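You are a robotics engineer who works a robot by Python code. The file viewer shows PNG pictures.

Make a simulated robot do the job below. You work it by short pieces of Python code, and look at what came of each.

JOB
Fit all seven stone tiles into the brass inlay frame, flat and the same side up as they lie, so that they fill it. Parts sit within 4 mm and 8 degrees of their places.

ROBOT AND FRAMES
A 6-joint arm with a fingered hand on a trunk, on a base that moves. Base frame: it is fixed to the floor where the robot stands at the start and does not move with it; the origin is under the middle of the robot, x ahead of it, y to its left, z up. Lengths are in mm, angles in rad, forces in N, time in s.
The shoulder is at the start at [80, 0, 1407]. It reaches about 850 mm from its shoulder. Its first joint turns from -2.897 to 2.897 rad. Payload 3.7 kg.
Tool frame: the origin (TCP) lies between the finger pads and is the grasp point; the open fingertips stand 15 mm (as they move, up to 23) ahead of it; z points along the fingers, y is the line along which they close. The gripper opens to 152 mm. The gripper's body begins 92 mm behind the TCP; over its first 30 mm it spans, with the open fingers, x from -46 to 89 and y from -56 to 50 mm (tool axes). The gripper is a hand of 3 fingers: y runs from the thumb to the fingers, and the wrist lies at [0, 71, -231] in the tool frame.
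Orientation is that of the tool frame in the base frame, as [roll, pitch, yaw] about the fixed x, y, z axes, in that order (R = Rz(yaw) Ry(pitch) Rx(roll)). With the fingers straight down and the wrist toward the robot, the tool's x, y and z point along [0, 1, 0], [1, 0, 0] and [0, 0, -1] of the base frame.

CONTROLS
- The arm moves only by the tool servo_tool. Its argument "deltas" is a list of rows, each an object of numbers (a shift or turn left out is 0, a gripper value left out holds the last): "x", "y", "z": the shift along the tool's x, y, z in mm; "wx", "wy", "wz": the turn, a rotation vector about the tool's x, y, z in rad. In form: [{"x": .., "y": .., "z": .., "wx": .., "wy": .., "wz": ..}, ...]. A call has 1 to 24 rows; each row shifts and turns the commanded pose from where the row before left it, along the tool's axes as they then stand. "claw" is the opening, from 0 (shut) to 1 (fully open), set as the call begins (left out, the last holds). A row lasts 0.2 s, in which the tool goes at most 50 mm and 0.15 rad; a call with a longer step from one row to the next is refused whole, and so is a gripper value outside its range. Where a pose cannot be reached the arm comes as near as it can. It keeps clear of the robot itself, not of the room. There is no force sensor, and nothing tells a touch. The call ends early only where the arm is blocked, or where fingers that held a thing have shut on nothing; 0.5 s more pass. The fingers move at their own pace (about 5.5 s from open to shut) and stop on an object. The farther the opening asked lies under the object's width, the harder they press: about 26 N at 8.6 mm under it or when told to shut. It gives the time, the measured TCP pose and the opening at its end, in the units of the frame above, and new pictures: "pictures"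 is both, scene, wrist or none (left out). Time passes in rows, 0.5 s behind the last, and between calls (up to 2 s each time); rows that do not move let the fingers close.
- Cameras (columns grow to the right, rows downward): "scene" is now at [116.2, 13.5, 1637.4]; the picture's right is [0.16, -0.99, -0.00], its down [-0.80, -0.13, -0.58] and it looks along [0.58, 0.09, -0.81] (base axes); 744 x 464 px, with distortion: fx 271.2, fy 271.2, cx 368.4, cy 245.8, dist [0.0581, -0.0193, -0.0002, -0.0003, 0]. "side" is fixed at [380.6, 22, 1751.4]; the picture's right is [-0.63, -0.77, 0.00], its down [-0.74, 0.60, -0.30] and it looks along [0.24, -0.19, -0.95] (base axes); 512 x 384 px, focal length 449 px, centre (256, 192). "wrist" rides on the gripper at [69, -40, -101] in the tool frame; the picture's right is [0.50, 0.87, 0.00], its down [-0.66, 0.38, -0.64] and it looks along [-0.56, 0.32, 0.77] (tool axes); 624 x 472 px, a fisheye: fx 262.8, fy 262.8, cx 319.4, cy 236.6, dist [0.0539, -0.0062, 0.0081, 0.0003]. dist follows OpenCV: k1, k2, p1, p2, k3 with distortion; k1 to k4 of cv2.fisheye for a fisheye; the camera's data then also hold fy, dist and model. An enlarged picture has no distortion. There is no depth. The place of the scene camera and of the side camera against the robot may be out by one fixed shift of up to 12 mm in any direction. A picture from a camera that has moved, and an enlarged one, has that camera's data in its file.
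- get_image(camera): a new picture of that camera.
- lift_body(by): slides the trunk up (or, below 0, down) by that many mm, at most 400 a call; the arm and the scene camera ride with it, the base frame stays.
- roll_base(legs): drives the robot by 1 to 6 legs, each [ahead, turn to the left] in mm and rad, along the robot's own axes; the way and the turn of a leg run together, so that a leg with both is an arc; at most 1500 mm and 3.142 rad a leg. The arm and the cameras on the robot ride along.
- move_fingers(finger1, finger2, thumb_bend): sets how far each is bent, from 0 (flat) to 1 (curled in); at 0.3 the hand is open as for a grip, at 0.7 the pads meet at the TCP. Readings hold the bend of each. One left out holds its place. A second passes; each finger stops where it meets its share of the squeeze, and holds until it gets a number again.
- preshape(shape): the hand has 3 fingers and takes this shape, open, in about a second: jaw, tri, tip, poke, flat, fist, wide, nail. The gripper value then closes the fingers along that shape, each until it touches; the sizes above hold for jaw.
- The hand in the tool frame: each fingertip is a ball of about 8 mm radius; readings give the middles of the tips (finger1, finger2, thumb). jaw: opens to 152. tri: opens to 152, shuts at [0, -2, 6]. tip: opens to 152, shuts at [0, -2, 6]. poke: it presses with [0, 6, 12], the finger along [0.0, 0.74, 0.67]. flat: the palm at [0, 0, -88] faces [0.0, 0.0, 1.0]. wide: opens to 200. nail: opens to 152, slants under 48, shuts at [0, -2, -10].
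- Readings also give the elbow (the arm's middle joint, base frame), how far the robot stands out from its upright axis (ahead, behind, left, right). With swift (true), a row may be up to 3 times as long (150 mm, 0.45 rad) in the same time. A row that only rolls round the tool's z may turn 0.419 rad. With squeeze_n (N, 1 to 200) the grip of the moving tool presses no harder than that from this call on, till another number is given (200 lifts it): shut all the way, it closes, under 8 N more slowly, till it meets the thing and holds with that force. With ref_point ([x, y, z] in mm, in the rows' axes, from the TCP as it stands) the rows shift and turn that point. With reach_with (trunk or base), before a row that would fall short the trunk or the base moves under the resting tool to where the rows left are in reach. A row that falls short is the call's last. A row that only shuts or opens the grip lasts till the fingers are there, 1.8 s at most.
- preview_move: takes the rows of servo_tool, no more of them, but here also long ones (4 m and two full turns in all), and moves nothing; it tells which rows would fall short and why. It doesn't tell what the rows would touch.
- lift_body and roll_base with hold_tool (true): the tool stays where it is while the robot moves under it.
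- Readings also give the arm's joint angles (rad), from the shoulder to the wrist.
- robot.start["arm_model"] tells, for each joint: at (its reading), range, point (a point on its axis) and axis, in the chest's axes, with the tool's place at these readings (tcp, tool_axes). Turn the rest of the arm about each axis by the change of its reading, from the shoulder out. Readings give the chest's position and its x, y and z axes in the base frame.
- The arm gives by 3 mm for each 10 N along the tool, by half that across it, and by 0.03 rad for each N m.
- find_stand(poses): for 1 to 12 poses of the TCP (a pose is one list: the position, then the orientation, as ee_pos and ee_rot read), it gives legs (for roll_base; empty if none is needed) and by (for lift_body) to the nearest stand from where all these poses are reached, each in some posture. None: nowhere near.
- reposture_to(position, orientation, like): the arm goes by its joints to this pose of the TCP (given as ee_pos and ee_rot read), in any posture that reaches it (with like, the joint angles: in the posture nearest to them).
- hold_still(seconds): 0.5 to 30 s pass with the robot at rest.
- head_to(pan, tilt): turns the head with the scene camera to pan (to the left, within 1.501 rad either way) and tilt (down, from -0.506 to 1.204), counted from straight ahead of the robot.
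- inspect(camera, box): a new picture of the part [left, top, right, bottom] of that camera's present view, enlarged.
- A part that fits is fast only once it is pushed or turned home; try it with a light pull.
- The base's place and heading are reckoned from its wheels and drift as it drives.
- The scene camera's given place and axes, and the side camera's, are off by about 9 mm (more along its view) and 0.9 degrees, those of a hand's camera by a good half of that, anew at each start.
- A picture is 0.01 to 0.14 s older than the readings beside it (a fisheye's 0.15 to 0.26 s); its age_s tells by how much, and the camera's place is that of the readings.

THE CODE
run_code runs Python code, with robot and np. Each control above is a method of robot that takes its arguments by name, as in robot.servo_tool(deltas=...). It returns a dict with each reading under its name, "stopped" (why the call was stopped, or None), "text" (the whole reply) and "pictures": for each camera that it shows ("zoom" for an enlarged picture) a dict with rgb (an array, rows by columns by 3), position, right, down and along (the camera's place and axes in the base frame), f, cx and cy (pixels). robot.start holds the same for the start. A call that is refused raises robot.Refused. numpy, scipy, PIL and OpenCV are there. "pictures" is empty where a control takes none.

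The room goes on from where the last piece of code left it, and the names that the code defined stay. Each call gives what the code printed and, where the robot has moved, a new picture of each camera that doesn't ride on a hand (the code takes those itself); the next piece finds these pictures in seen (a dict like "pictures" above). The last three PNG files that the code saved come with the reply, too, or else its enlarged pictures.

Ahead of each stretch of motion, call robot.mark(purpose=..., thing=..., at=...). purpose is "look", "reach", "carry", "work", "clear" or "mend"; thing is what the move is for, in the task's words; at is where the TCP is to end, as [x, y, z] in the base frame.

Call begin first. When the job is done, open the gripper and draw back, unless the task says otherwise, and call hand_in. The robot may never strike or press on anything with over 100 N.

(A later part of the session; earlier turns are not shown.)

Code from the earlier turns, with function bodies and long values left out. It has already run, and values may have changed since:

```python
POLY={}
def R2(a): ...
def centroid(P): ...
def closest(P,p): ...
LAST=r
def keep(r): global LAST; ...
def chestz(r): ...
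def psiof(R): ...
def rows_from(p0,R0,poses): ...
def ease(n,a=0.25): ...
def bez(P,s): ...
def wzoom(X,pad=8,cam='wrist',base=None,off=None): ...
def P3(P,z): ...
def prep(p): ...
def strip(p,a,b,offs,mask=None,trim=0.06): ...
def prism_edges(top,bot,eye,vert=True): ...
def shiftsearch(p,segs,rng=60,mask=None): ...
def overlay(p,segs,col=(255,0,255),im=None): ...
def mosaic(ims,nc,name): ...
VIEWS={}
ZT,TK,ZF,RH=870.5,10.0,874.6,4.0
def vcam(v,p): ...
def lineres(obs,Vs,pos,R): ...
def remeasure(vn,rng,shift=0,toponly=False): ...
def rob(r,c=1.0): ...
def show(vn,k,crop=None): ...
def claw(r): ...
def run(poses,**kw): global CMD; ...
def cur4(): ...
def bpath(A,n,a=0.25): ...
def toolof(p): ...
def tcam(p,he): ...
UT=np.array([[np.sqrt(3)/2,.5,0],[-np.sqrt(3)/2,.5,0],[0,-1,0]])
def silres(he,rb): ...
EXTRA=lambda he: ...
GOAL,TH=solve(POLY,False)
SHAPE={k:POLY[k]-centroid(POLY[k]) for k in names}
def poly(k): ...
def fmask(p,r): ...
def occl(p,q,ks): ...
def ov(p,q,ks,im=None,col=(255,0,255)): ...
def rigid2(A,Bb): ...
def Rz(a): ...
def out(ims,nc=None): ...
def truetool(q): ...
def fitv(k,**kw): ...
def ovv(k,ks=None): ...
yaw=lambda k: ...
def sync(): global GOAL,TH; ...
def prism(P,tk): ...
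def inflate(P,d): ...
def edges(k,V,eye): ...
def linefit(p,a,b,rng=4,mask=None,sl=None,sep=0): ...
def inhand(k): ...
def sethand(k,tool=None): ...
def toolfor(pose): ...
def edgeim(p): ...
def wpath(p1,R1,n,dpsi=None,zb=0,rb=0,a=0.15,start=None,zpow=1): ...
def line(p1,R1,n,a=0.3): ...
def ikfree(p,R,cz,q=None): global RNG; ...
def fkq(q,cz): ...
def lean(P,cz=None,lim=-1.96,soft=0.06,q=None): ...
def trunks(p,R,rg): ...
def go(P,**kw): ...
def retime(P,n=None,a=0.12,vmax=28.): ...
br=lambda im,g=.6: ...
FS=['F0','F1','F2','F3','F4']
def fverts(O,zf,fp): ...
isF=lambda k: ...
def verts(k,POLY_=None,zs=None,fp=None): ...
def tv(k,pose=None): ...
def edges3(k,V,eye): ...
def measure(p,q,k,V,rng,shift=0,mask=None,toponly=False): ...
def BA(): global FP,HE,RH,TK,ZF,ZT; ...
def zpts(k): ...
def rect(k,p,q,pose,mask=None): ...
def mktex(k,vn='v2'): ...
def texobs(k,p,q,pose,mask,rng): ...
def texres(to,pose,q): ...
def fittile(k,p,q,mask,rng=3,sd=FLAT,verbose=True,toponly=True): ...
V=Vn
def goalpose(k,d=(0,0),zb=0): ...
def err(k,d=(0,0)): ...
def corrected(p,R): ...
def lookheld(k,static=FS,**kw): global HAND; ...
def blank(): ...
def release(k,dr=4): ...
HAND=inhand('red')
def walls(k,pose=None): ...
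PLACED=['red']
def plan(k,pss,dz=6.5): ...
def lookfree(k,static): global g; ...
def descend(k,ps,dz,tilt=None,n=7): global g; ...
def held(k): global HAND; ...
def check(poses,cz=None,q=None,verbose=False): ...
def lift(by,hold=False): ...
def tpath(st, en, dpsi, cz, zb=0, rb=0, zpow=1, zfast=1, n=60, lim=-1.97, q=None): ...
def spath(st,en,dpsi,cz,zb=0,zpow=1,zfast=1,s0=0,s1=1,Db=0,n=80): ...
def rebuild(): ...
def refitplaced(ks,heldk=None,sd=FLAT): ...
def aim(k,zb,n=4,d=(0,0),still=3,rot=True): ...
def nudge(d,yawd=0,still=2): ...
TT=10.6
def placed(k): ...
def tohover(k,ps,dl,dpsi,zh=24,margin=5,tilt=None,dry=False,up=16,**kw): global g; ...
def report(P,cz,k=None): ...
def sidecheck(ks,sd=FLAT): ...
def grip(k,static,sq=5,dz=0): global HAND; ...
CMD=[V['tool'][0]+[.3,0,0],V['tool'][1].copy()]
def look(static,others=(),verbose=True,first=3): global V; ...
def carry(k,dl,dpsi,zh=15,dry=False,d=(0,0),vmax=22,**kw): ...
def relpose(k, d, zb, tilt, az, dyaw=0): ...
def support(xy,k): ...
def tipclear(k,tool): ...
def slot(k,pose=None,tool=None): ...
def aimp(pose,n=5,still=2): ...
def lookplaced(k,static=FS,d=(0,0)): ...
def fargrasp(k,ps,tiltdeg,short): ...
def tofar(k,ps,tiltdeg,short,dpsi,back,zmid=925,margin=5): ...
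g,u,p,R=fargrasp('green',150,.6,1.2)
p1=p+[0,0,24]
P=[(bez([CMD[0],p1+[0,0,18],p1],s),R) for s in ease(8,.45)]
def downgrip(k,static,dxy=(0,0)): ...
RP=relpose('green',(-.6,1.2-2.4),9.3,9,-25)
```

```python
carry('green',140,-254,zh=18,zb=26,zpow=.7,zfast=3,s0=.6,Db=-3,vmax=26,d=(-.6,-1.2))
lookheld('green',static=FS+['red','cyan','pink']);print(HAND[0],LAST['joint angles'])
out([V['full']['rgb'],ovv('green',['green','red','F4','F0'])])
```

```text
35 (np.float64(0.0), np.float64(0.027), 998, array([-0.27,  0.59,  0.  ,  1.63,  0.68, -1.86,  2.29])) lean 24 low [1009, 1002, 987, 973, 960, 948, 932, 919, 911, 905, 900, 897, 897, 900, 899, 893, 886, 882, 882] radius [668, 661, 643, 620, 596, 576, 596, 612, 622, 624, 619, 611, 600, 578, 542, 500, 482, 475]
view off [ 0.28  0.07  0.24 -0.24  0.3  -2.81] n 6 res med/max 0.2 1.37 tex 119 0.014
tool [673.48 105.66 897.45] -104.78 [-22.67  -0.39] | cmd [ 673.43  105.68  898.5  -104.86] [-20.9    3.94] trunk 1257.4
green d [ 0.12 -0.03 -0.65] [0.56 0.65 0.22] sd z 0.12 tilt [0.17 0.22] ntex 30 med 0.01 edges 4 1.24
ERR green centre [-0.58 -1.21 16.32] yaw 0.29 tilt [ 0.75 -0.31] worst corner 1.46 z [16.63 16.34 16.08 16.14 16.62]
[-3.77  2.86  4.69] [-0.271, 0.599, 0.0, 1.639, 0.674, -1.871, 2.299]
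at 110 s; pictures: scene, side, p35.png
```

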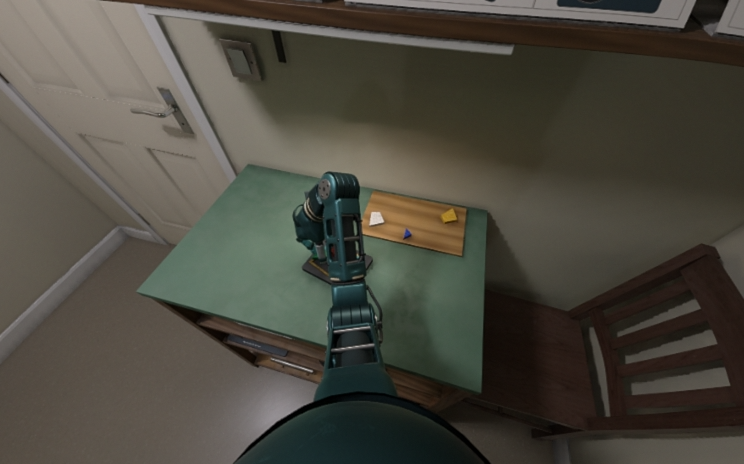

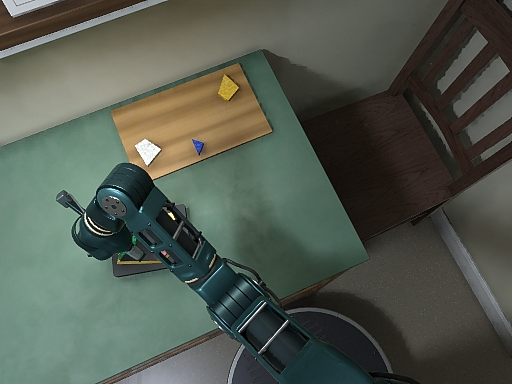

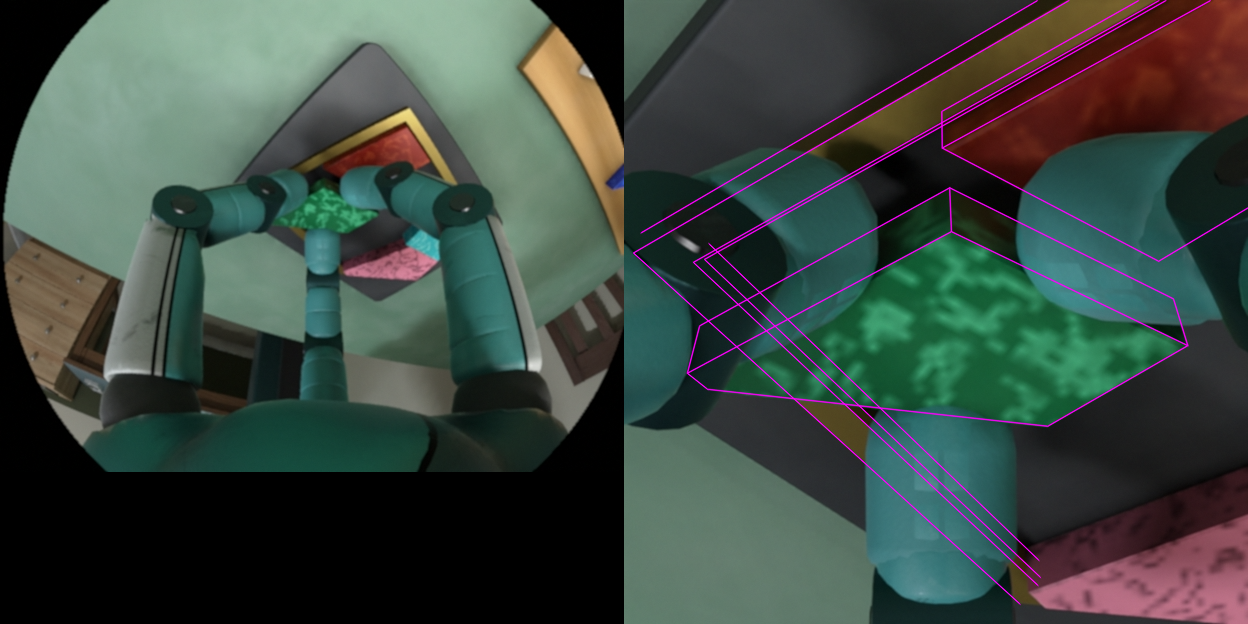

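```python
def lowest(k,d,tilt,az,cl=.55,dyaw=0):
    zb=10-tipclear(k,toolfor(relpose(k,d,10,tilt,az,dyaw))).min()+cl;RP=relpose(k,d,zb,tilt,az,dyaw);slot(k,RP);return RP
RP=lowest('green',(-.65,-1.75),10,-32)
aimp(RP,6);lookheld('green',static=FS+['red','cyan','pink']);slot('green');print(HAND[0],LAST['fingertips']);blank()
```

```text
gaps  e2|red2: [1.03 1.09] e4|frame0: [0.95 1.1 ] e3|frame4: [1.94 1.86] 
 corner z [ 4.16  8.57 11.92 10.28  4.19] tip clearance [0.55 5.63 1.9 ]
view off [ 0.1  -0.48  1.15  0.35  0.23  0.69] n 8 res med/max 0.17 1.0 tex 114 0.01
tool [670.67 106.63 890.11] -105.39 [138.05 -95.06] | cmd [ 670.89  106.62  890.92 -105.43] [139.53 -93.53] trunk 1257.4
green d [0.03 0.17 0.44] [-2.04  1.6  -0.56] sd z 0.11 tilt [0.17 0.22] ntex 34 med 0.011 edges 4 1.17
ERR green centre [-1.19 -1.89  9.1 ] yaw -0.68 tilt [-6.82  7.19] worst corner 2.3 z [ 4.33  9.96 13.28 10.42  4.23]
gaps  e2|red2: [1.66 1.46] e4|frame0: [0.76 0.87] e3|frame4: [2.4  2.24] 
 corner z [ 4.33  9.96 13.28 10.42  4.23] tip clearance [1.   5.86 2.13]
[-3.71  2.71  4.24] [[16.9, 10.5, 4.8], [-17.2, 10.5, 5.5], [-0.2, -18.1, 5.6]]
at 112 s; pictures: scene, side, z.png
```

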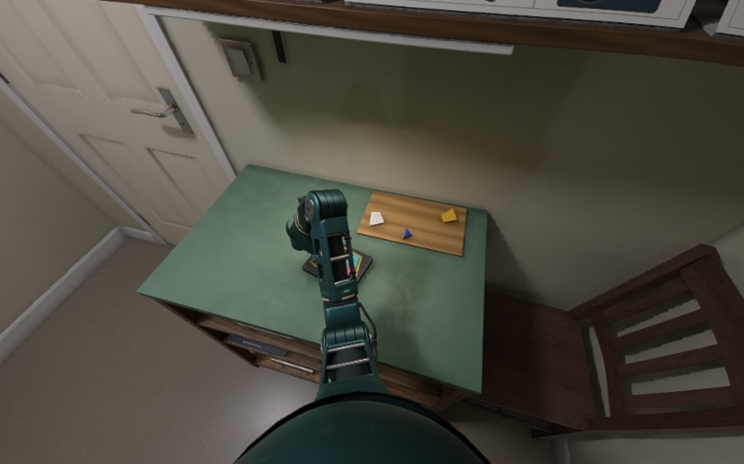

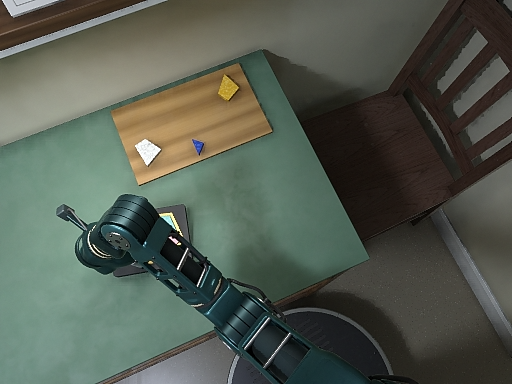

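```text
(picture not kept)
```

```python
release('green',3.5);ST=FS+['cyan','pink','red']
lookplaced('green',static=ST,d=(-1.2,-1.9));out([ovv('green',['green','red','F4','F0'])])
```

```text
[[18.7, 11.3, 5.5], [-19.3, 10.6, 6.3], [-0.5, -22.7, 6.2]]
view off [ 0.17 -0.28  1.2  -0.09 -0.01  0.54] n 8 res med/max 0.25 0.97 tex 119 0.009
tool [670.54 106.55 890.3 ] -105.39 [137.54 -94.85] | cmd [ 670.89  106.62  890.92 -105.43] [139.53 -93.53] trunk 1257.4
green d [-1.65 -1.76 -0.19] [-0.15 -0.04 -5.07] sd z 0.12 tilt [0.17 0.23] ntex 47 med 0.008 edges 4 1.82
ERR green centre [-2.84 -3.67 -0.15] yaw -5.08 tilt [0.01 0.12] worst corner 6.7 z [-0.21 -0.12 -0.09 -0.16 -0.21]
gaps  e2|red2: [4.45 1.89] e4|frame0: [1.63 1.49] e3|frame4: [5.56 2.42] 
 corner z [-0.21 -0.12 -0.09 -0.16 -0.21] tip clearance [1.51 5.86 3.01]
[0.63, 0.62, 0.62]
at 113 s; pictures: scene, side, p36.png
```

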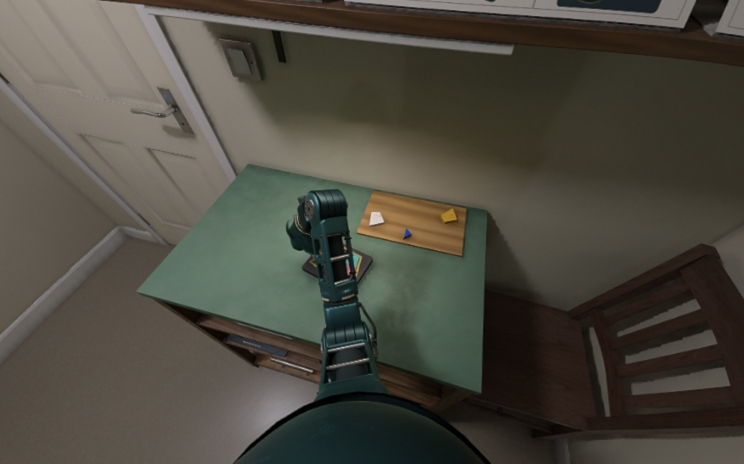

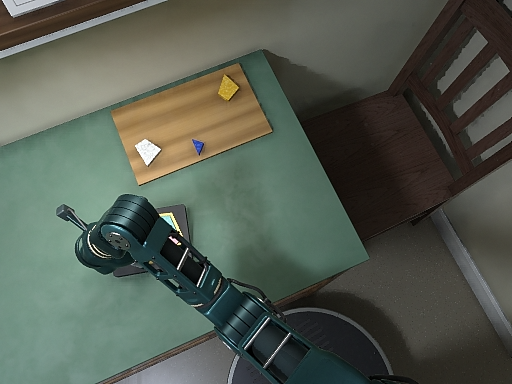

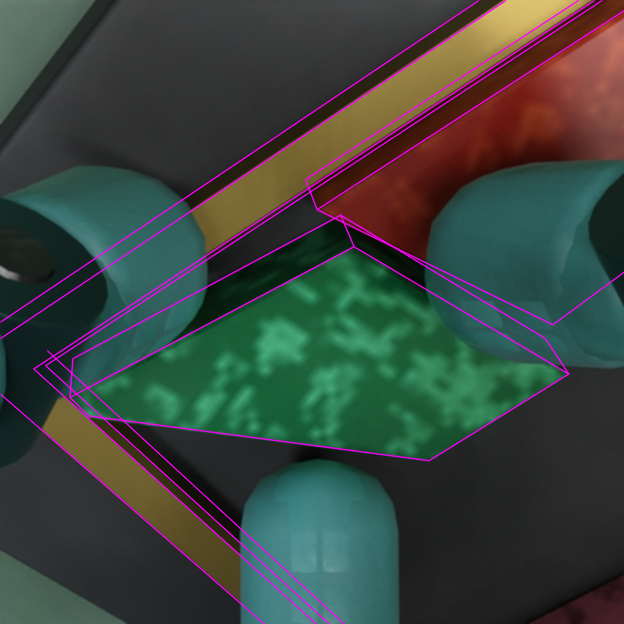

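```python
def tipinfo(k):
    p,R=V['tool'];tips=np.array(LAST['fingertips'])@R.T+p;print('tips',tips.round(1).tolist(),'dist',[round(float(closest(poly(k),t[:2])[0]),1) for t in tips],'over top',tips[:,2]-(ZF-RH+TT))
tipinfo('green')
robot.mark(purpose='work',thing='green stone tile',at=(CMD[0]+[4.2,5.6,-.5]).round(1).tolist())
P=line(CMD[0]+[4.2,5.6,-.5],CMD[1],4);go(P+P[-1:]*2)
lookplaced('green',static=ST,d=(-.5,-1));tipinfo('green');out([ovv('green',['green','red','F4','F0'])])
```

```text
tips [[686.1, 90.4, 888.5], [650.2, 100.6, 881.6], [676.9, 127.9, 882.8]] dist [8.6, 6.5, 12.3] over top [11.91  5.09  6.3 ]
view off [ 0.4  -0.54 -0.    1.15 -0.31 -0.26] n 7 res med/max 0.16 0.67 tex 90 0.009
tool [674.38 112.64 889.23] -105.44 [136.41 -93.91] | cmd [ 675.09  112.22  890.42 -105.43] [139.53 -93.53] trunk 1257.4
green d [-0.07 -1.85  0.18] [ 0.07  0.   -5.82] sd z 0.11 tilt [0.16 0.21] ntex 51 med 0.007 edges 5 1.47
ERR green centre [-0.58 -2.85  0.16] yaw -5.82 tilt [-0.01 -0.04] worst corner 4.78 z [0.18 0.15 0.14 0.17 0.19]
gaps  e2|red2: [ 2.8  -0.17] e4|frame0: [3.16 2.98] e3|frame4: [ 3.52 -0.09] 
 corner z [0.18 0.15 0.14 0.17 0.19] tip clearance [0.69 4.54 5.98]
[0.62, 0.62, 0.62]
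tips [[691.1, 95.2, 887.7], [651.8, 106.0, 880.1], [680.8, 134.0, 881.8]] dist [9.9, 7.1, 16.8] over top [11.19  3.6   5.24]
at 114 s; pictures: scene, side, p37.png
```

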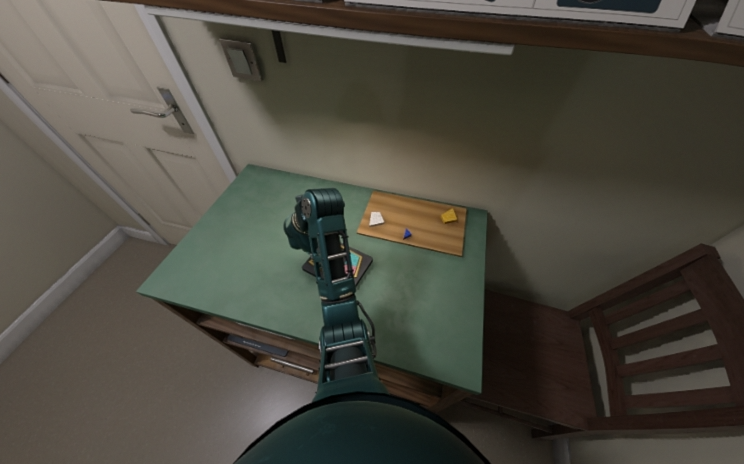

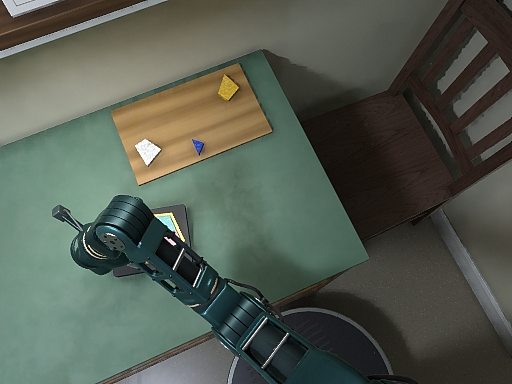

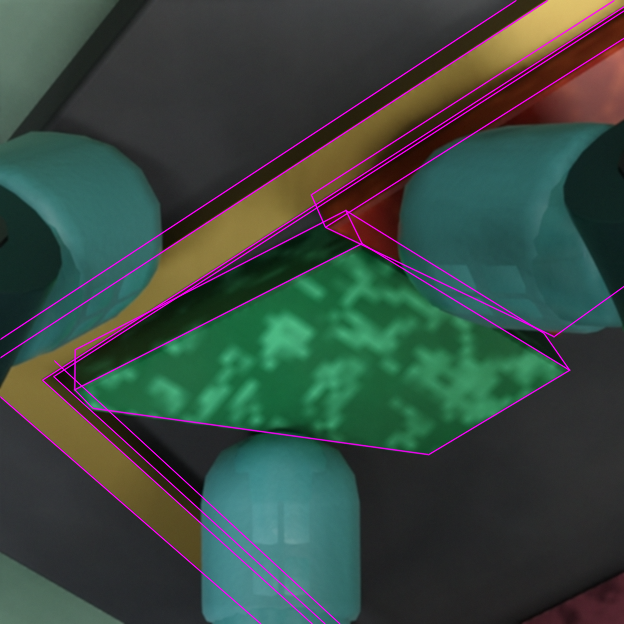

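```python
G=poly('green');e=(G[2]-G[1])/np.linalg.norm(G[2]-G[1]);nn=np.array([e[1],-e[0]]);print(G,nn)
p,R=V['tool'];f2=(p+R@(UT[1]*22.3+[0,0,6]))[:2];off=CMD[0][:2]-f2-[.4,-.2]
Gg=GOAL['green']+[.1,.4];eg=(Gg[2]-Gg[1])/np.linalg.norm(Gg[2]-Gg[1]);ng=np.array([eg[1],-eg[0]])
pts=[f2+[-4.5,-2],G[1]+[-10.5,3],G[1]+10.7*np.array([np.cos(3.6),np.sin(3.6)]),G[1]+nn*11+e*3,G[1]+nn*10+e*7.5,G[1]+nn*7.5+e*8];end=Gg[1]+ng*7.0+eg*7.2
pts+=[pts[-1]+(end-pts[-1])*s for s in(.5,.85,1,1,1)];print(np.array(pts).round(1).tolist())
r=keep(robot.move_fingers(thumb_bend=0.49));print(r['fingertips'])
P=[(np.r_[x+off,CMD[0][2]+.3],CMD[1]) for x in pts];PLACED.append('green');cl=np.array([tipclear('x',(a+[0,0,-1],b)) for a,b in P]);PLACED.pop();print(cl.min(0));assert cl[:,[0,2]].min()>.2
robot.mark(purpose='work',thing='green stone tile',at=P[-1][0].round(1).tolist())
go(P);lookplaced('green',static=ST,d=(0,-.5));tipinfo('green');out([ovv('green',['green','red','F4','F0'])])
```

```text
[[658.74 129.28]
 [659.04  88.23]
 [673.23  75.  ]
 [683.92 104.26]
 [660.8  131.67]] [-0.68 -0.73]
[[649.3, 104.3], [648.5, 91.2], [649.4, 83.5], [653.7, 78.1], [657.7, 75.8], [659.8, 77.3], [661.2, 79.0], [662.3, 80.1], [662.7, 80.6], [662.7, 80.6], [662.7, 80.6]]
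[[20.2, 12.3, 5.4], [-21.3, 11.9, 6.5], [-0.2, -34.6, 5.3]]
[ 1.23 -3.35  1.12]
view off [ 0.82 -2.13  0.79 -1.2   0.53  0.43] n 8 res med/max 0.24 1.89 tex 206 0.02
tool [682.74  87.44 890.  ] -105.37 [135.71 -94.22] | cmd [ 683.59   86.79  890.72 -105.43] [139.53 -93.53] trunk 1257.4
green d [-0.13 -1.13  0.18] [ 0.23  0.08 -3.45] sd z 0.08 tilt [0.16 0.2 ] ntex 54 med 0.004 edges 5 1.4
ERR green centre [-0.14 -1.6   0.19] yaw -3.44 tilt [ 0.06 -0.18] worst corner 2.64 z [0.28 0.15 0.09 0.18 0.29]
gaps  e2|red2: [ 1.64 -0.03] e4|frame0: [2.   1.95] e3|frame4: [ 1.94 -0.19] 
 corner z [0.28 0.15 0.09 0.18 0.29] tip clearance [1.45 5.33 5.31]
[0.62, 0.62, 0.49]
tips [[699.5, 70.0, 888.5], [660.1, 80.8, 880.9], [696.5, 133.3, 881.7]] dist [25.5, 6.3, 27.3] over top [11.95  4.39  5.18]
at 118 s; pictures: scene, side, p38.png
```

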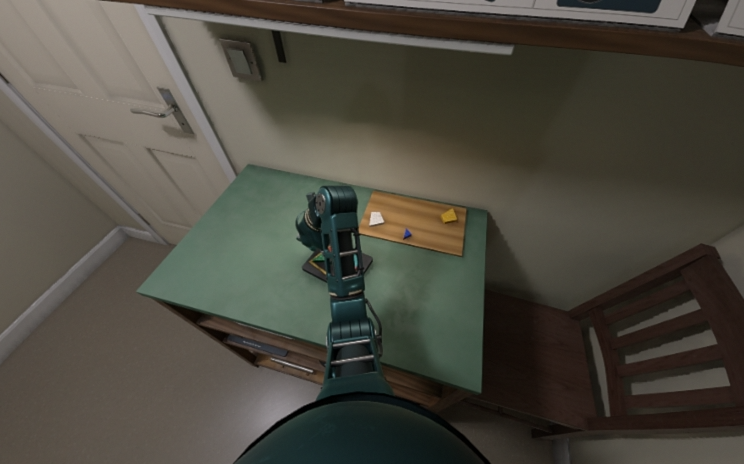

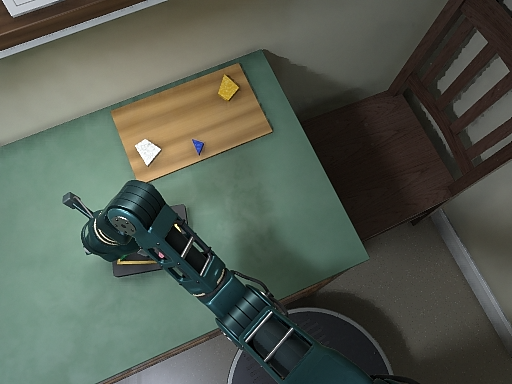

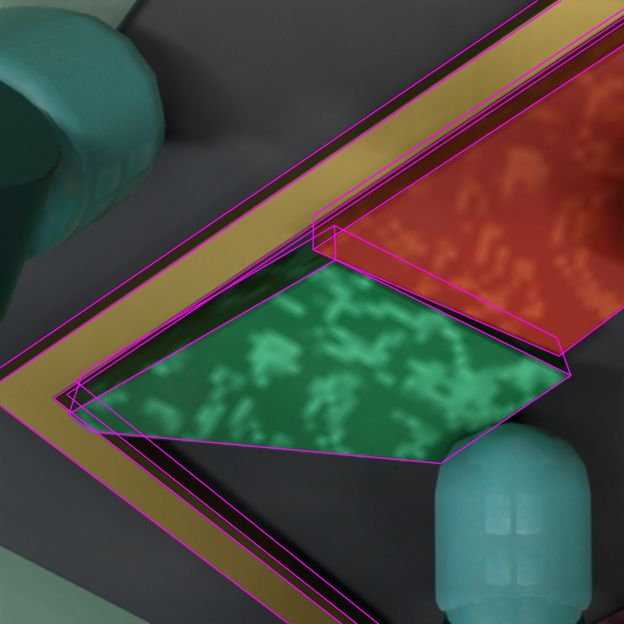

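```python
P=line(CMD[0]+[2.0,2.7,0],CMD[1],2);go(P+P[-1:]*2);lookplaced('green',static=ST,d=(0,0));tipinfo('green');blank()
```

```text
view off [ 0.28 -0.31  1.53 -1.31  0.65 -0.34] n 8 res med/max 0.25 2.06 tex 203 0.02
tool [685.18  89.68 889.94] -105.35 [136.05 -95.34] | cmd [ 685.59   89.49  890.72 -105.43] [139.53 -93.53] trunk 1257.4
green d [0.53 0.09 0.06] [0.2  0.06 0.05] sd z 0.09 tilt [0.16 0.21] ntex 53 med 0.004 edges 5 1.49
ERR green centre [0.52 0.12 0.05] yaw 0.05 tilt [ 0.05 -0.17] worst corner 0.56 z [ 0.14  0.01 -0.04  0.05  0.15]
gaps  e2|red2: [-0.04  0.18] e4|frame0: [0.46 0.61] e3|frame4: [-0.28 -0.22] 
 corner z [ 0.14  0.01 -0.04  0.05  0.15] tip clearance [1.42 5.28 5.21]
[0.62, 0.61, 0.49]
tips [[701.9, 72.2, 888.5], [662.6, 83.0, 880.9], [698.9, 135.5, 881.6]] dist [25.6, 5.2, 29.1] over top [11.92  4.33  5.07]
at 119 s; pictures: scene, side, z.png
```

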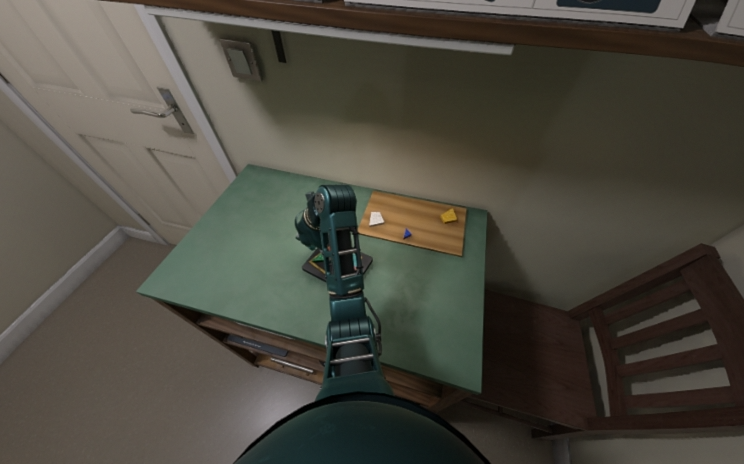

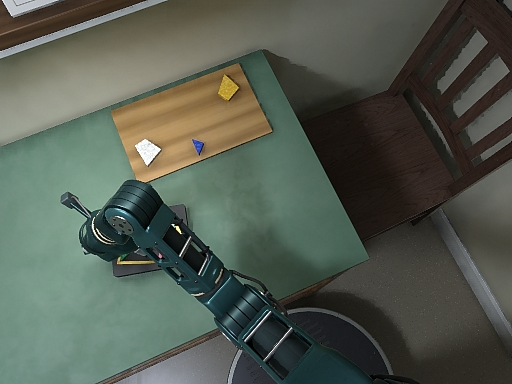

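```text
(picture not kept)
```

```python
placed('green');refitplaced(['red','pink','cyan'])
from scipy.optimize import minimize
def sepd(A,Bq):
    best=-1e9
    for P_,Q_ in((A,Bq),(Bq,A)):
        e=np.roll(P_,-1,0)-P_;n=np.c_[e[:,1],-e[:,0]]/np.linalg.norm(e,axis=1)[:,None];best=max(best,((Q_@n.T)-(P_*n).sum(1)).min(0).max())
    return best
def wall(A):
    F=POLY['frame'];e=np.roll(F,-1,0)-F;n=np.c_[-e[:,1],e[:,0]]/np.linalg.norm(e,axis=1)[:,None];return ((A@n.T)-(F*n).sum(1)).min()
def at(k,x): return SHAPE[k]@R2(TH[k]+np.radians(x[2])).T+centroid(GOAL[k])+x[:2]
def room(k,obs,x0=(0,0,0),lim=3):
    f=lambda x:-min([wall(at(k,x))]+[sepd(at(k,x),o) for o in obs])+max(0,np.linalg.norm(x[:2])-lim)*5
    x=np.array(x0,float)
    for _ in range(3):x=minimize(f,x,method='Nelder-Mead',options=dict(initial_simplex=x+np.vstack([np.zeros(3),np.eye(3)*.5]))).x
    print(k,x,'clear',np.array([wall(at(k,x))]+[sepd(at(k,x),o) for o in obs]));return x
OB=[poly(k) for k in PLACED];print(PLACED)
xb=np.array([.85,1.35,0]);print('blue deep',wall(at('blue',xb)),sepd(at('blue',xb),poly('green')))
for lim in(1,2,4):room('yellow',OB+[at('blue',xb)],(0,1,0),lim)
xy=np.array([-.6,-.5,0]);print('yellow home',wall(at('yellow',xy)),[round(sepd(at('yellow',xy),o),2) for o in OB])
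for lim in(2,4,6):room('yellow',OB,(1,2,0),lim)
room('blue',OB+[at('yellow',xy)]);room('white',OB+[at('yellow',xy)]);room('white',OB,(-2,0,0),3)
xw=np.array([.2,-.1,0]);room('yellow',OB+[at('blue',xb),at('white',xw)]);room('yellow',OB+[at('white',xw)],(0,2,0),4);blank()
```

```text
red d [ 0.03 -0.02  0.  ] [-0.    0.    0.21] sd z 0.01 tilt [0.01 0.01] ntex 42 med 0.014 edges 4 0.95
ERR red centre [0.06 0.46 0.  ] yaw -0.04 tilt [0. 0.] worst corner 0.48 z [0. 0. 0. 0.]
pink d [-0.   -0.02  0.  ] [-0.    0.    0.09] sd z 0.01 tilt [0.01 0.01] ntex 83 med 0.008 edges 4 0.64
ERR pink centre [-0.33 -0.34  0.  ] yaw 0.12 tilt [0. 0.] worst corner 0.55 z [0. 0. 0. 0. 0.]
cyan d [-0.03  0.02 -0.  ] [-0.   -0.   -0.02] sd z 0.01 tilt [0.01 0.01] ntex 77 med 0.004 edges 3 0.6
ERR cyan centre [-0.83 -0.04 -0.  ] yaw 0.04 tilt [-0.  0.] worst corner 0.85 z [-0. -0. -0. -0.]
['red', 'pink', 'cyan', 'green']
blue deep 0.0493677484838031 0.07801092998886361
yellow [ 1.    0.01 -2.91] clear [ 0.12 16.31  0.12  0.12  0.75  0.54]
yellow [ 1.26  0.12 -3.38] clear [ 0.14 15.95  0.14  0.14  0.55  0.14]
yellow [ 1.26  0.12 -3.38] clear [ 0.14 15.95  0.14  0.14  0.55  0.14]
yellow home -0.06589412311603837 [np.float64(18.63), np.float64(0.19), np.float64(0.06), np.float64(1.74)]
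yellow [ 1.74  0.32 -4.23] clear [ 0.18 15.28  0.18  0.18  0.18]
yellow [ 1.74  0.31 -4.23] clear [ 0.18 15.28  0.18  0.18  0.18]
yellow [ 1.74  0.31 -4.23] clear [ 0.18 15.28  0.18  0.18  0.18]
blue [ 0.28 -0.75  0.01] clear [ 0.88 18.65 40.85 47.85  0.88  0.88]
white [-0.22  0.53 -0.06] clear [0.57 0.57 5.08 1.14 0.62 0.57]
white [-2.66  1.38  0.01] clear [3.1  1.38 3.9  1.38 1.45]
yellow [ 0.09 -0.37 -1.3 ] clear [ 0.07 17.59  0.07  0.07  1.41  1.93  0.07]
yellow [ 0.09 -0.37 -1.3 ] clear [ 0.07 17.59  0.07  0.07  1.41  0.07]
at 119 s; pictures: z.png
```

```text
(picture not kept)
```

```python
pq,Rq=plan('white',[-115]);trunks(pq+[0,0,5],Rq,[1257,1290])
tohover('white',-115,0,-10,zb=12,zpow=.6)
lookfree('white',['yellow','blue','white']);out([V['full']['rgb'],ovv('white')])
```

```text
white -115 r 26.9 [-18.  11.  19.] [2, 1, 0] [14.6 22.6 17.7] com 9.6 clear [82, 84, 127] wristR 577.6 trunk<= 1272.0 place [672.98  57.3  887.91] -146 nb [-6.3, 21.8, -6.1]
1257 [-0.24  0.47  1.86  0.31 -1.69  2.79] 0.0 elbow z 969
1290 [-0.24  0.42  1.8   0.31 -1.59  2.75] 0.0 elbow z 993
12 (np.float64(0.0), np.float64(0.154), 981, array([ 0.01,  1.05,  0.  ,  0.69,  0.67, -1.52,  1.9 ])) lean 10 low [877, 890, 895, 896, 892, 884, 882] radius [482, 485, 510, 546, 580, 600]
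view off [ 0.3   0.24  0.48 -1.22  0.86 -0.88] n 18 res med/max 0.22 1.36 tex 271 0.015
tool [816.64 -41.77 898.47] -114.91 [-1.02 -2.5 ] | cmd [ 817.15  -41.93  898.42 -115.  ] [-0.  0.] trunk 1257.4
white d [0.01 0.01 0.  ] [-0.    0.    0.06] sd z 0.01 tilt [0.01 0.01] ntex 137 med 0.012 edges 4 1.49
grasp [817.16 -41.93] 26.9 [-18.  11.  19.] tip gaps [11.8, 12.2, 12.3] tip z over top [24.1  24.6  24.17] [0.007, 1.051, 0.0, 0.702, 0.661, -1.527, 1.908]
at 122 s; pictures: scene, side, p39.png
```

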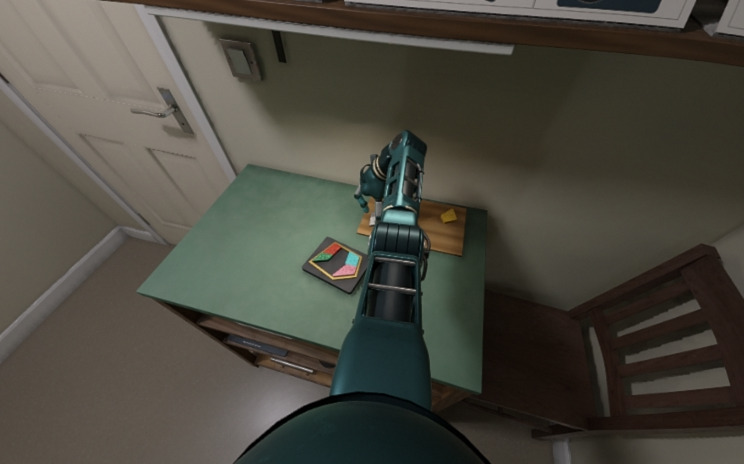

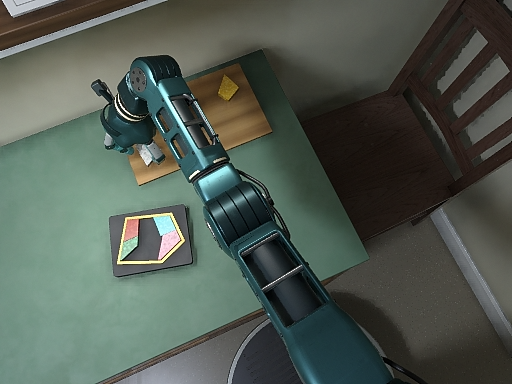

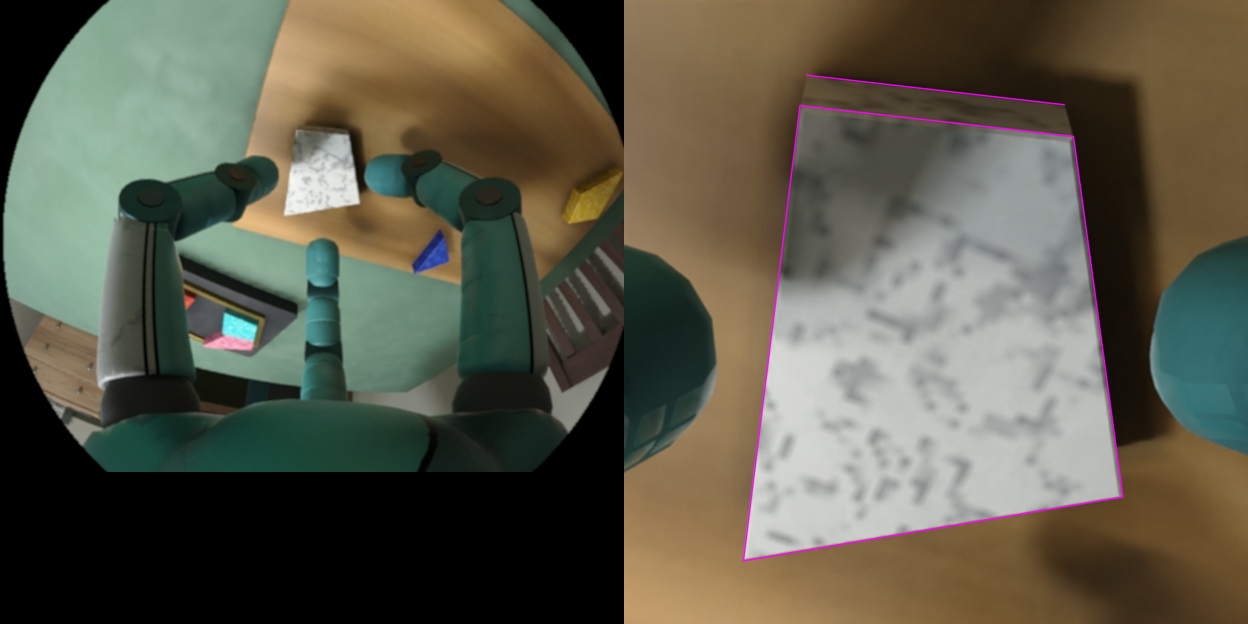

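```python
VIEWS['v15']=V
p,q=sidecheck(PLACED)
downgrip('white',['yellow','blue'],(0.4,-.1))
```

```text
ERR red centre [-0.2   0.49 -0.  ] yaw -0.17 tilt [ 0. -0.] worst corner 0.58 z [-0. -0.  0.  0.]
ERR pink centre [-0.45 -0.17  0.  ] yaw 0.1 tilt [0. 0.] worst corner 0.55 z [0. 0. 0. 0. 0.]
ERR cyan centre [-1.04  0.09 -0.  ] yaw -0.02 tilt [0. 0.] worst corner 1.05 z [-0. -0. -0. -0.]
ERR green centre [ 0.28  0.06 -0.  ] yaw 0.08 tilt [0. 0.] worst corner 0.32 z [-0. -0. -0. -0. -0.]
view off [-0.8   0.14 -0.03 -2.31  1.14 -0.92] n 11 res med/max 0.21 0.49 tex 111 0.011
tool [817.03 -41.61 875.48] -114.89 [-2.11 -2.93] | cmd [ 817.55  -42.03  873.66 -115.  ] [-0.  0.] trunk 1257.4
white d [-0.09  0.24  0.02] [-0.  0.  0.] sd z 0.01 tilt [0.01 0.01] ntex 138 med 0.022 edges 4 0.46
grasp [817.07 -41.7 ] 26.9 [-18.  11.  19.] tip gaps [12.0, 11.7, 12.2] tip z over top [1.1  1.64 1.15] [0.007, 1.054, 0.0, 0.599, 0.667, -1.449, 1.845]
[[22.3, 13.1, 6.2], [-22.0, 12.6, 5.6], [-0.6, -26.1, 5.8]] 35.5 124.4
view off [-0.96  0.09  0.87 -1.74  1.5  -0.97] n 11 res med/max 0.18 0.49 tex 109 0.014
tool [816.69 -41.98 874.18] -114.9 [-1.   -3.87] | cmd [ 817.55  -42.03  871.99 -115.  ] [-0.  0.] trunk 1257.4
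white d [ 0.13 -0.12  0.43] [ 0.1   0.   -0.35] sd z 0.06 tilt [0.06 0.07] ntex 117 med 0.012 edges 4 0.48
in hand [ 1.49 -2.11  5.31] [0.09 0.31]
white d [-0.01  0.02  0.13] [ 0.1   0.64 -0.13] sd z 0.06 tilt [0.07 0.07] ntex 117 med 0.012 edges 4 2.23
in hand [ 1.47 -2.13  5.18] [0.71 0.14] [[22.3, 13.1, 6.2], [-22.0, 12.6, 5.6], [-0.6, -26.1, 5.8]]
at 126 s; pictures: scene, side, p40.png
```

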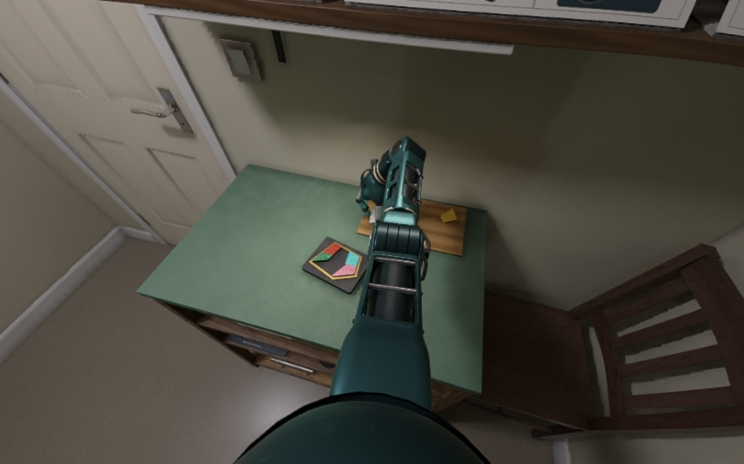

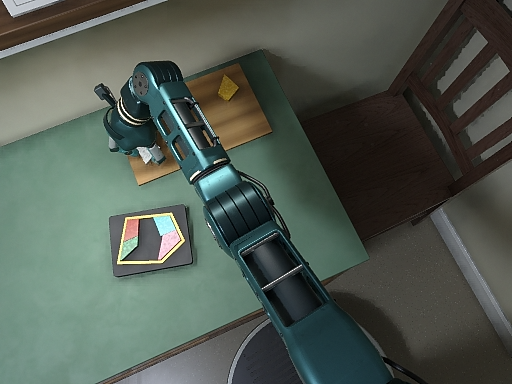

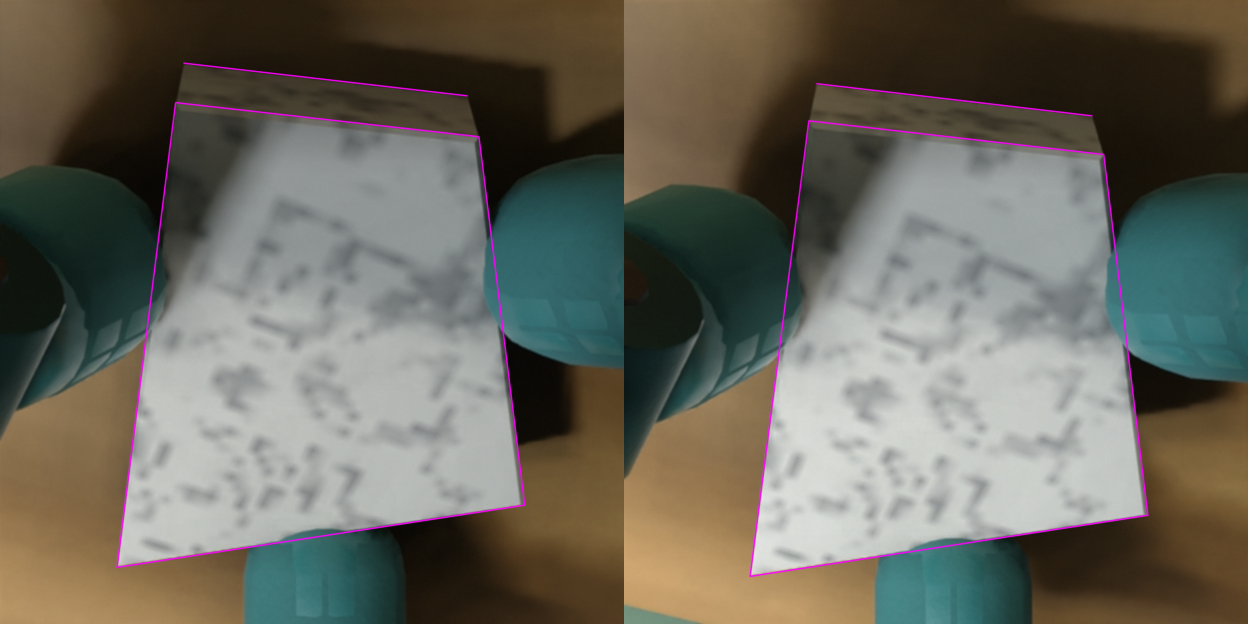

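```python
carry('white',42,-31,zh=18,zb=5,zfast=-2,d=(-2.4,1.25))
ST=FS+PLACED;lookheld('white',static=ST);print(HAND[0],LAST['joint angles'])
RP=lowest('white',(-2.4,1.3),7,-26);print([round(sepd(tv('white',RP)[4:8,:2],poly(o)),2) for o in PLACED]);trunks(*toolfor(RP),[round(chestz(LAST))])
out([V['full']['rgb'],ovv('white',['white','red','cyan','F3'])])
```

```text
12 (np.float64(0.0), np.float64(0.256), 1000, array([-0.24,  0.41,  0.  ,  1.81,  0.3 , -1.58,  2.75])) lean 1 low [910, 912, 910, 903, 892, 885, 884] radius [600, 583, 552, 518, 484, 464]
view off [ 0.18 -2.83 -0.22 -1.87  0.37  2.26] n 9 res med/max 0.44 1.27 tex 108 0.026
tool [669.19  58.35 898.74] -145.69 [ -1.04 -14.25] | cmd [ 670.01   58.67  899.71 -145.59] [  5.02 -11.5 ] trunk 1299.4
white d [-0.07  0.02  0.4 ] [-0.7   0.23  0.03] sd z 0.06 tilt [0.06 0.07] ntex 119 med 0.012 edges 4 1.42
ERR white centre [-3.43  0.77 17.41] yaw -0.07 tilt [0.58 0.86] worst corner 3.53 z [17.13 17.07 17.87 17.61]
[ 1.42 -2.07  4.78] [-0.248, 0.408, 0.0, 1.815, 0.295, -1.587, 2.749]
gaps  e2|cyan0: [1.47 1.42] e3|frame3: [3.13 3.11] e0|red3: [1.35 1.26] e0|green1: [1.51 1.33] 
 corner z [13.93  7.39  8.45 13.54] tip clearance [0.55 6.08 0.74]
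[np.float64(1.29), np.float64(4.06), np.float64(1.42), np.float64(1.33)]
1299 [-0.28  0.32  1.9   0.24 -1.47  2.71] 0.0 elbow z 986
at 130 s; pictures: scene, side, p41.png
```

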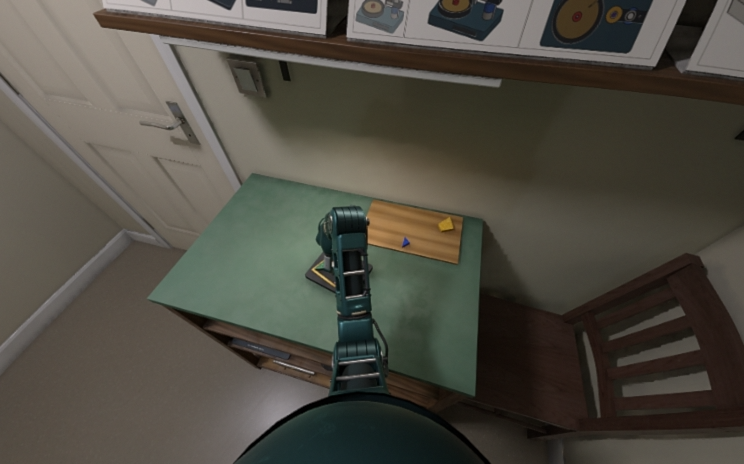

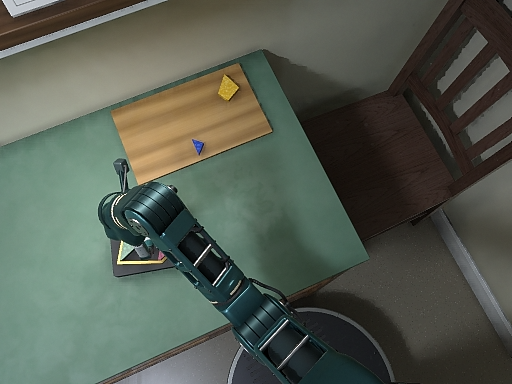

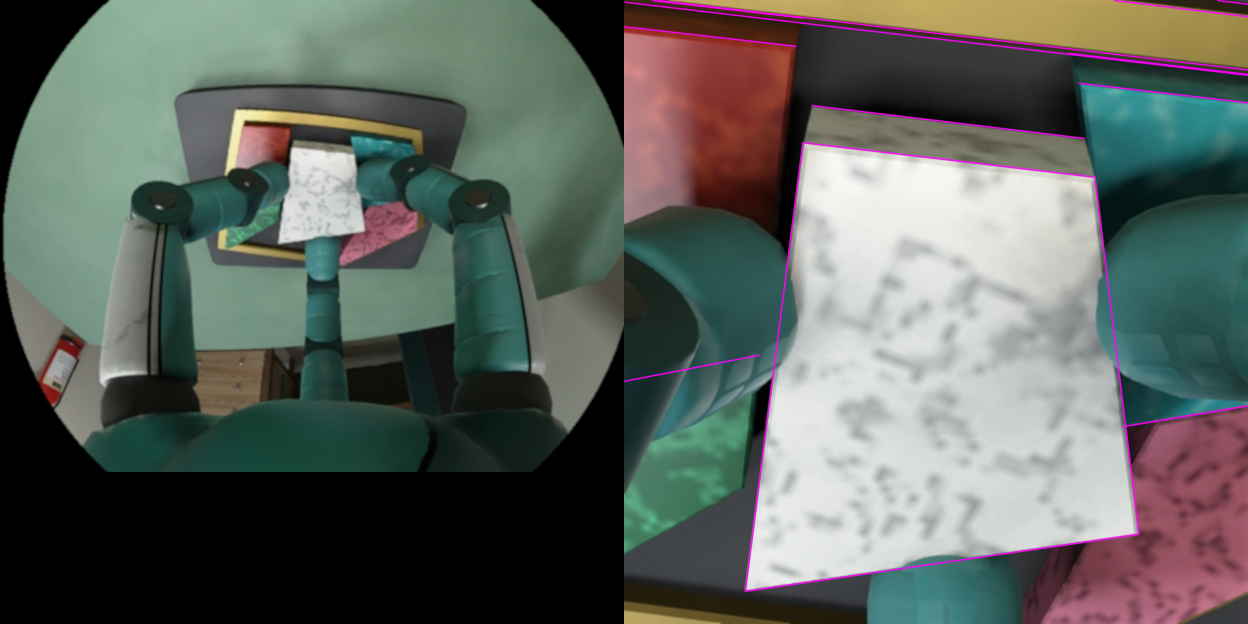

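```python
aimp(RP,5);lookheld('white',static=ST);slot('white');print(HAND[0],LAST['fingertips']);blank()
```

```text
view off [-0.33 -0.89  1.73 -2.94  0.16  0.64] n 10 res med/max 0.34 1.29 tex 140 0.027
tool [669.    58.84 891.45] -145.39 [119.83 -55.61] | cmd [ 669.22   59.78  892.46 -145.25] [124.58 -49.91] trunk 1299.4
white d [-0.04 -0.02  0.1 ] [ 0.06  0.09 -0.02] sd z 0.07 tilt [0.06 0.07] ntex 119 med 0.011 edges 4 1.6
ERR white centre [-1.84  0.62 10.65] yaw -0.05 tilt [-6.25  3.17] worst corner 2.21 z [14.    7.41  8.56 13.66]
gaps  e2|cyan0: [0.95 0.9 ] e3|frame3: [2.29 2.26] e0|red3: [1.55 1.45] e0|green1: [1.71 1.52] 
 corner z [14.    7.41  8.56 13.66] tip clearance [0.6  5.99 0.7 ]
[ 1.43 -2.03  4.68] [[22.3, 13.1, 6.2], [-22.0, 12.6, 5.6], [-0.6, -26.1, 5.8]]
at 132 s; pictures: scene, side, z.png
```

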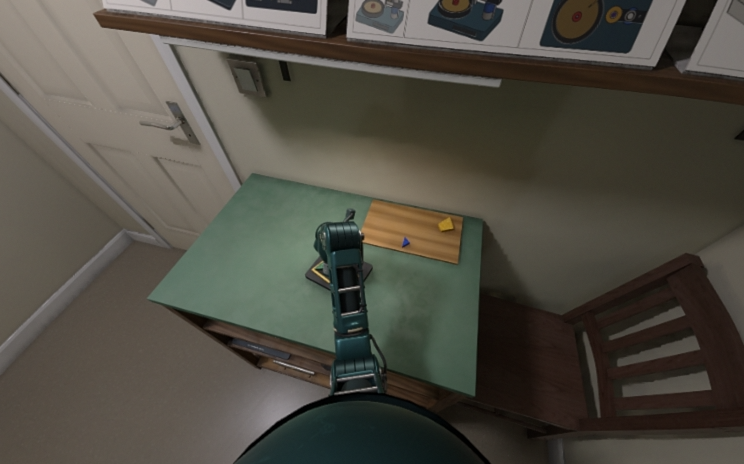

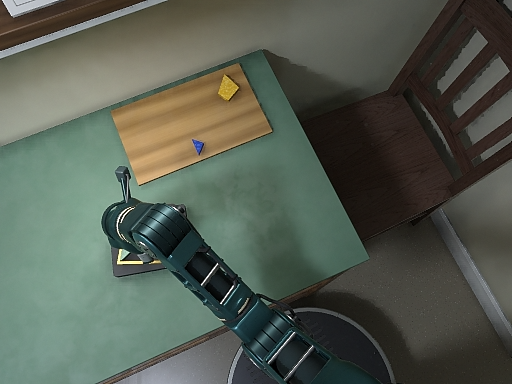

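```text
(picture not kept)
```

```python
release('white',3.5);lookplaced('white',static=ST,d=(-2.3,1));tipinfo('white');out([ovv('white',['white','red','cyan','F3'])])
```

```text
[[25.0, 14.7, 6.4], [-25.1, 14.0, 5.8], [0.7, -29.1, 6.9]]
view off [-0.49 -0.9   1.64 -3.28  0.72  0.73] n 9 res med/max 0.28 1.46 tex 153 0.025
tool [669.11  58.82 891.82] -145.38 [119.69 -55.79] | cmd [ 669.22   59.78  892.46 -145.25] [124.58 -49.91] trunk 1299.4
white d [ 2.53 -0.47  0.21] [ 0.    0.28 -0.66] sd z 0.06 tilt [0.08 0.1 ] ntex 137 med 0.012 edges 4 0.4
ERR white centre [0.18 0.53 0.21] yaw -0.66 tilt [ 0.29 -0.  ] worst corner 0.88 z [0.06 0.28 0.34 0.13]
gaps  e2|cyan0: [1.62 1.02] e3|frame3: [0.42 0.07] e0|red3: [ 0.62 -0.02] e0|green1: [0.79 0.06] 
 corner z [0.06 0.28 0.34 0.13] tip clearance [1.18 5.91 1.26]
[0.59, 0.59, 0.6]
tips [[671.8, 29.6, 887.3], [644.3, 71.2, 882.3], [694.2, 74.4, 887.0]] dist [9.2, 12.1, 7.5] over top [10.78  5.73 10.47]
at 133 s; pictures: scene, side, p42.png
```

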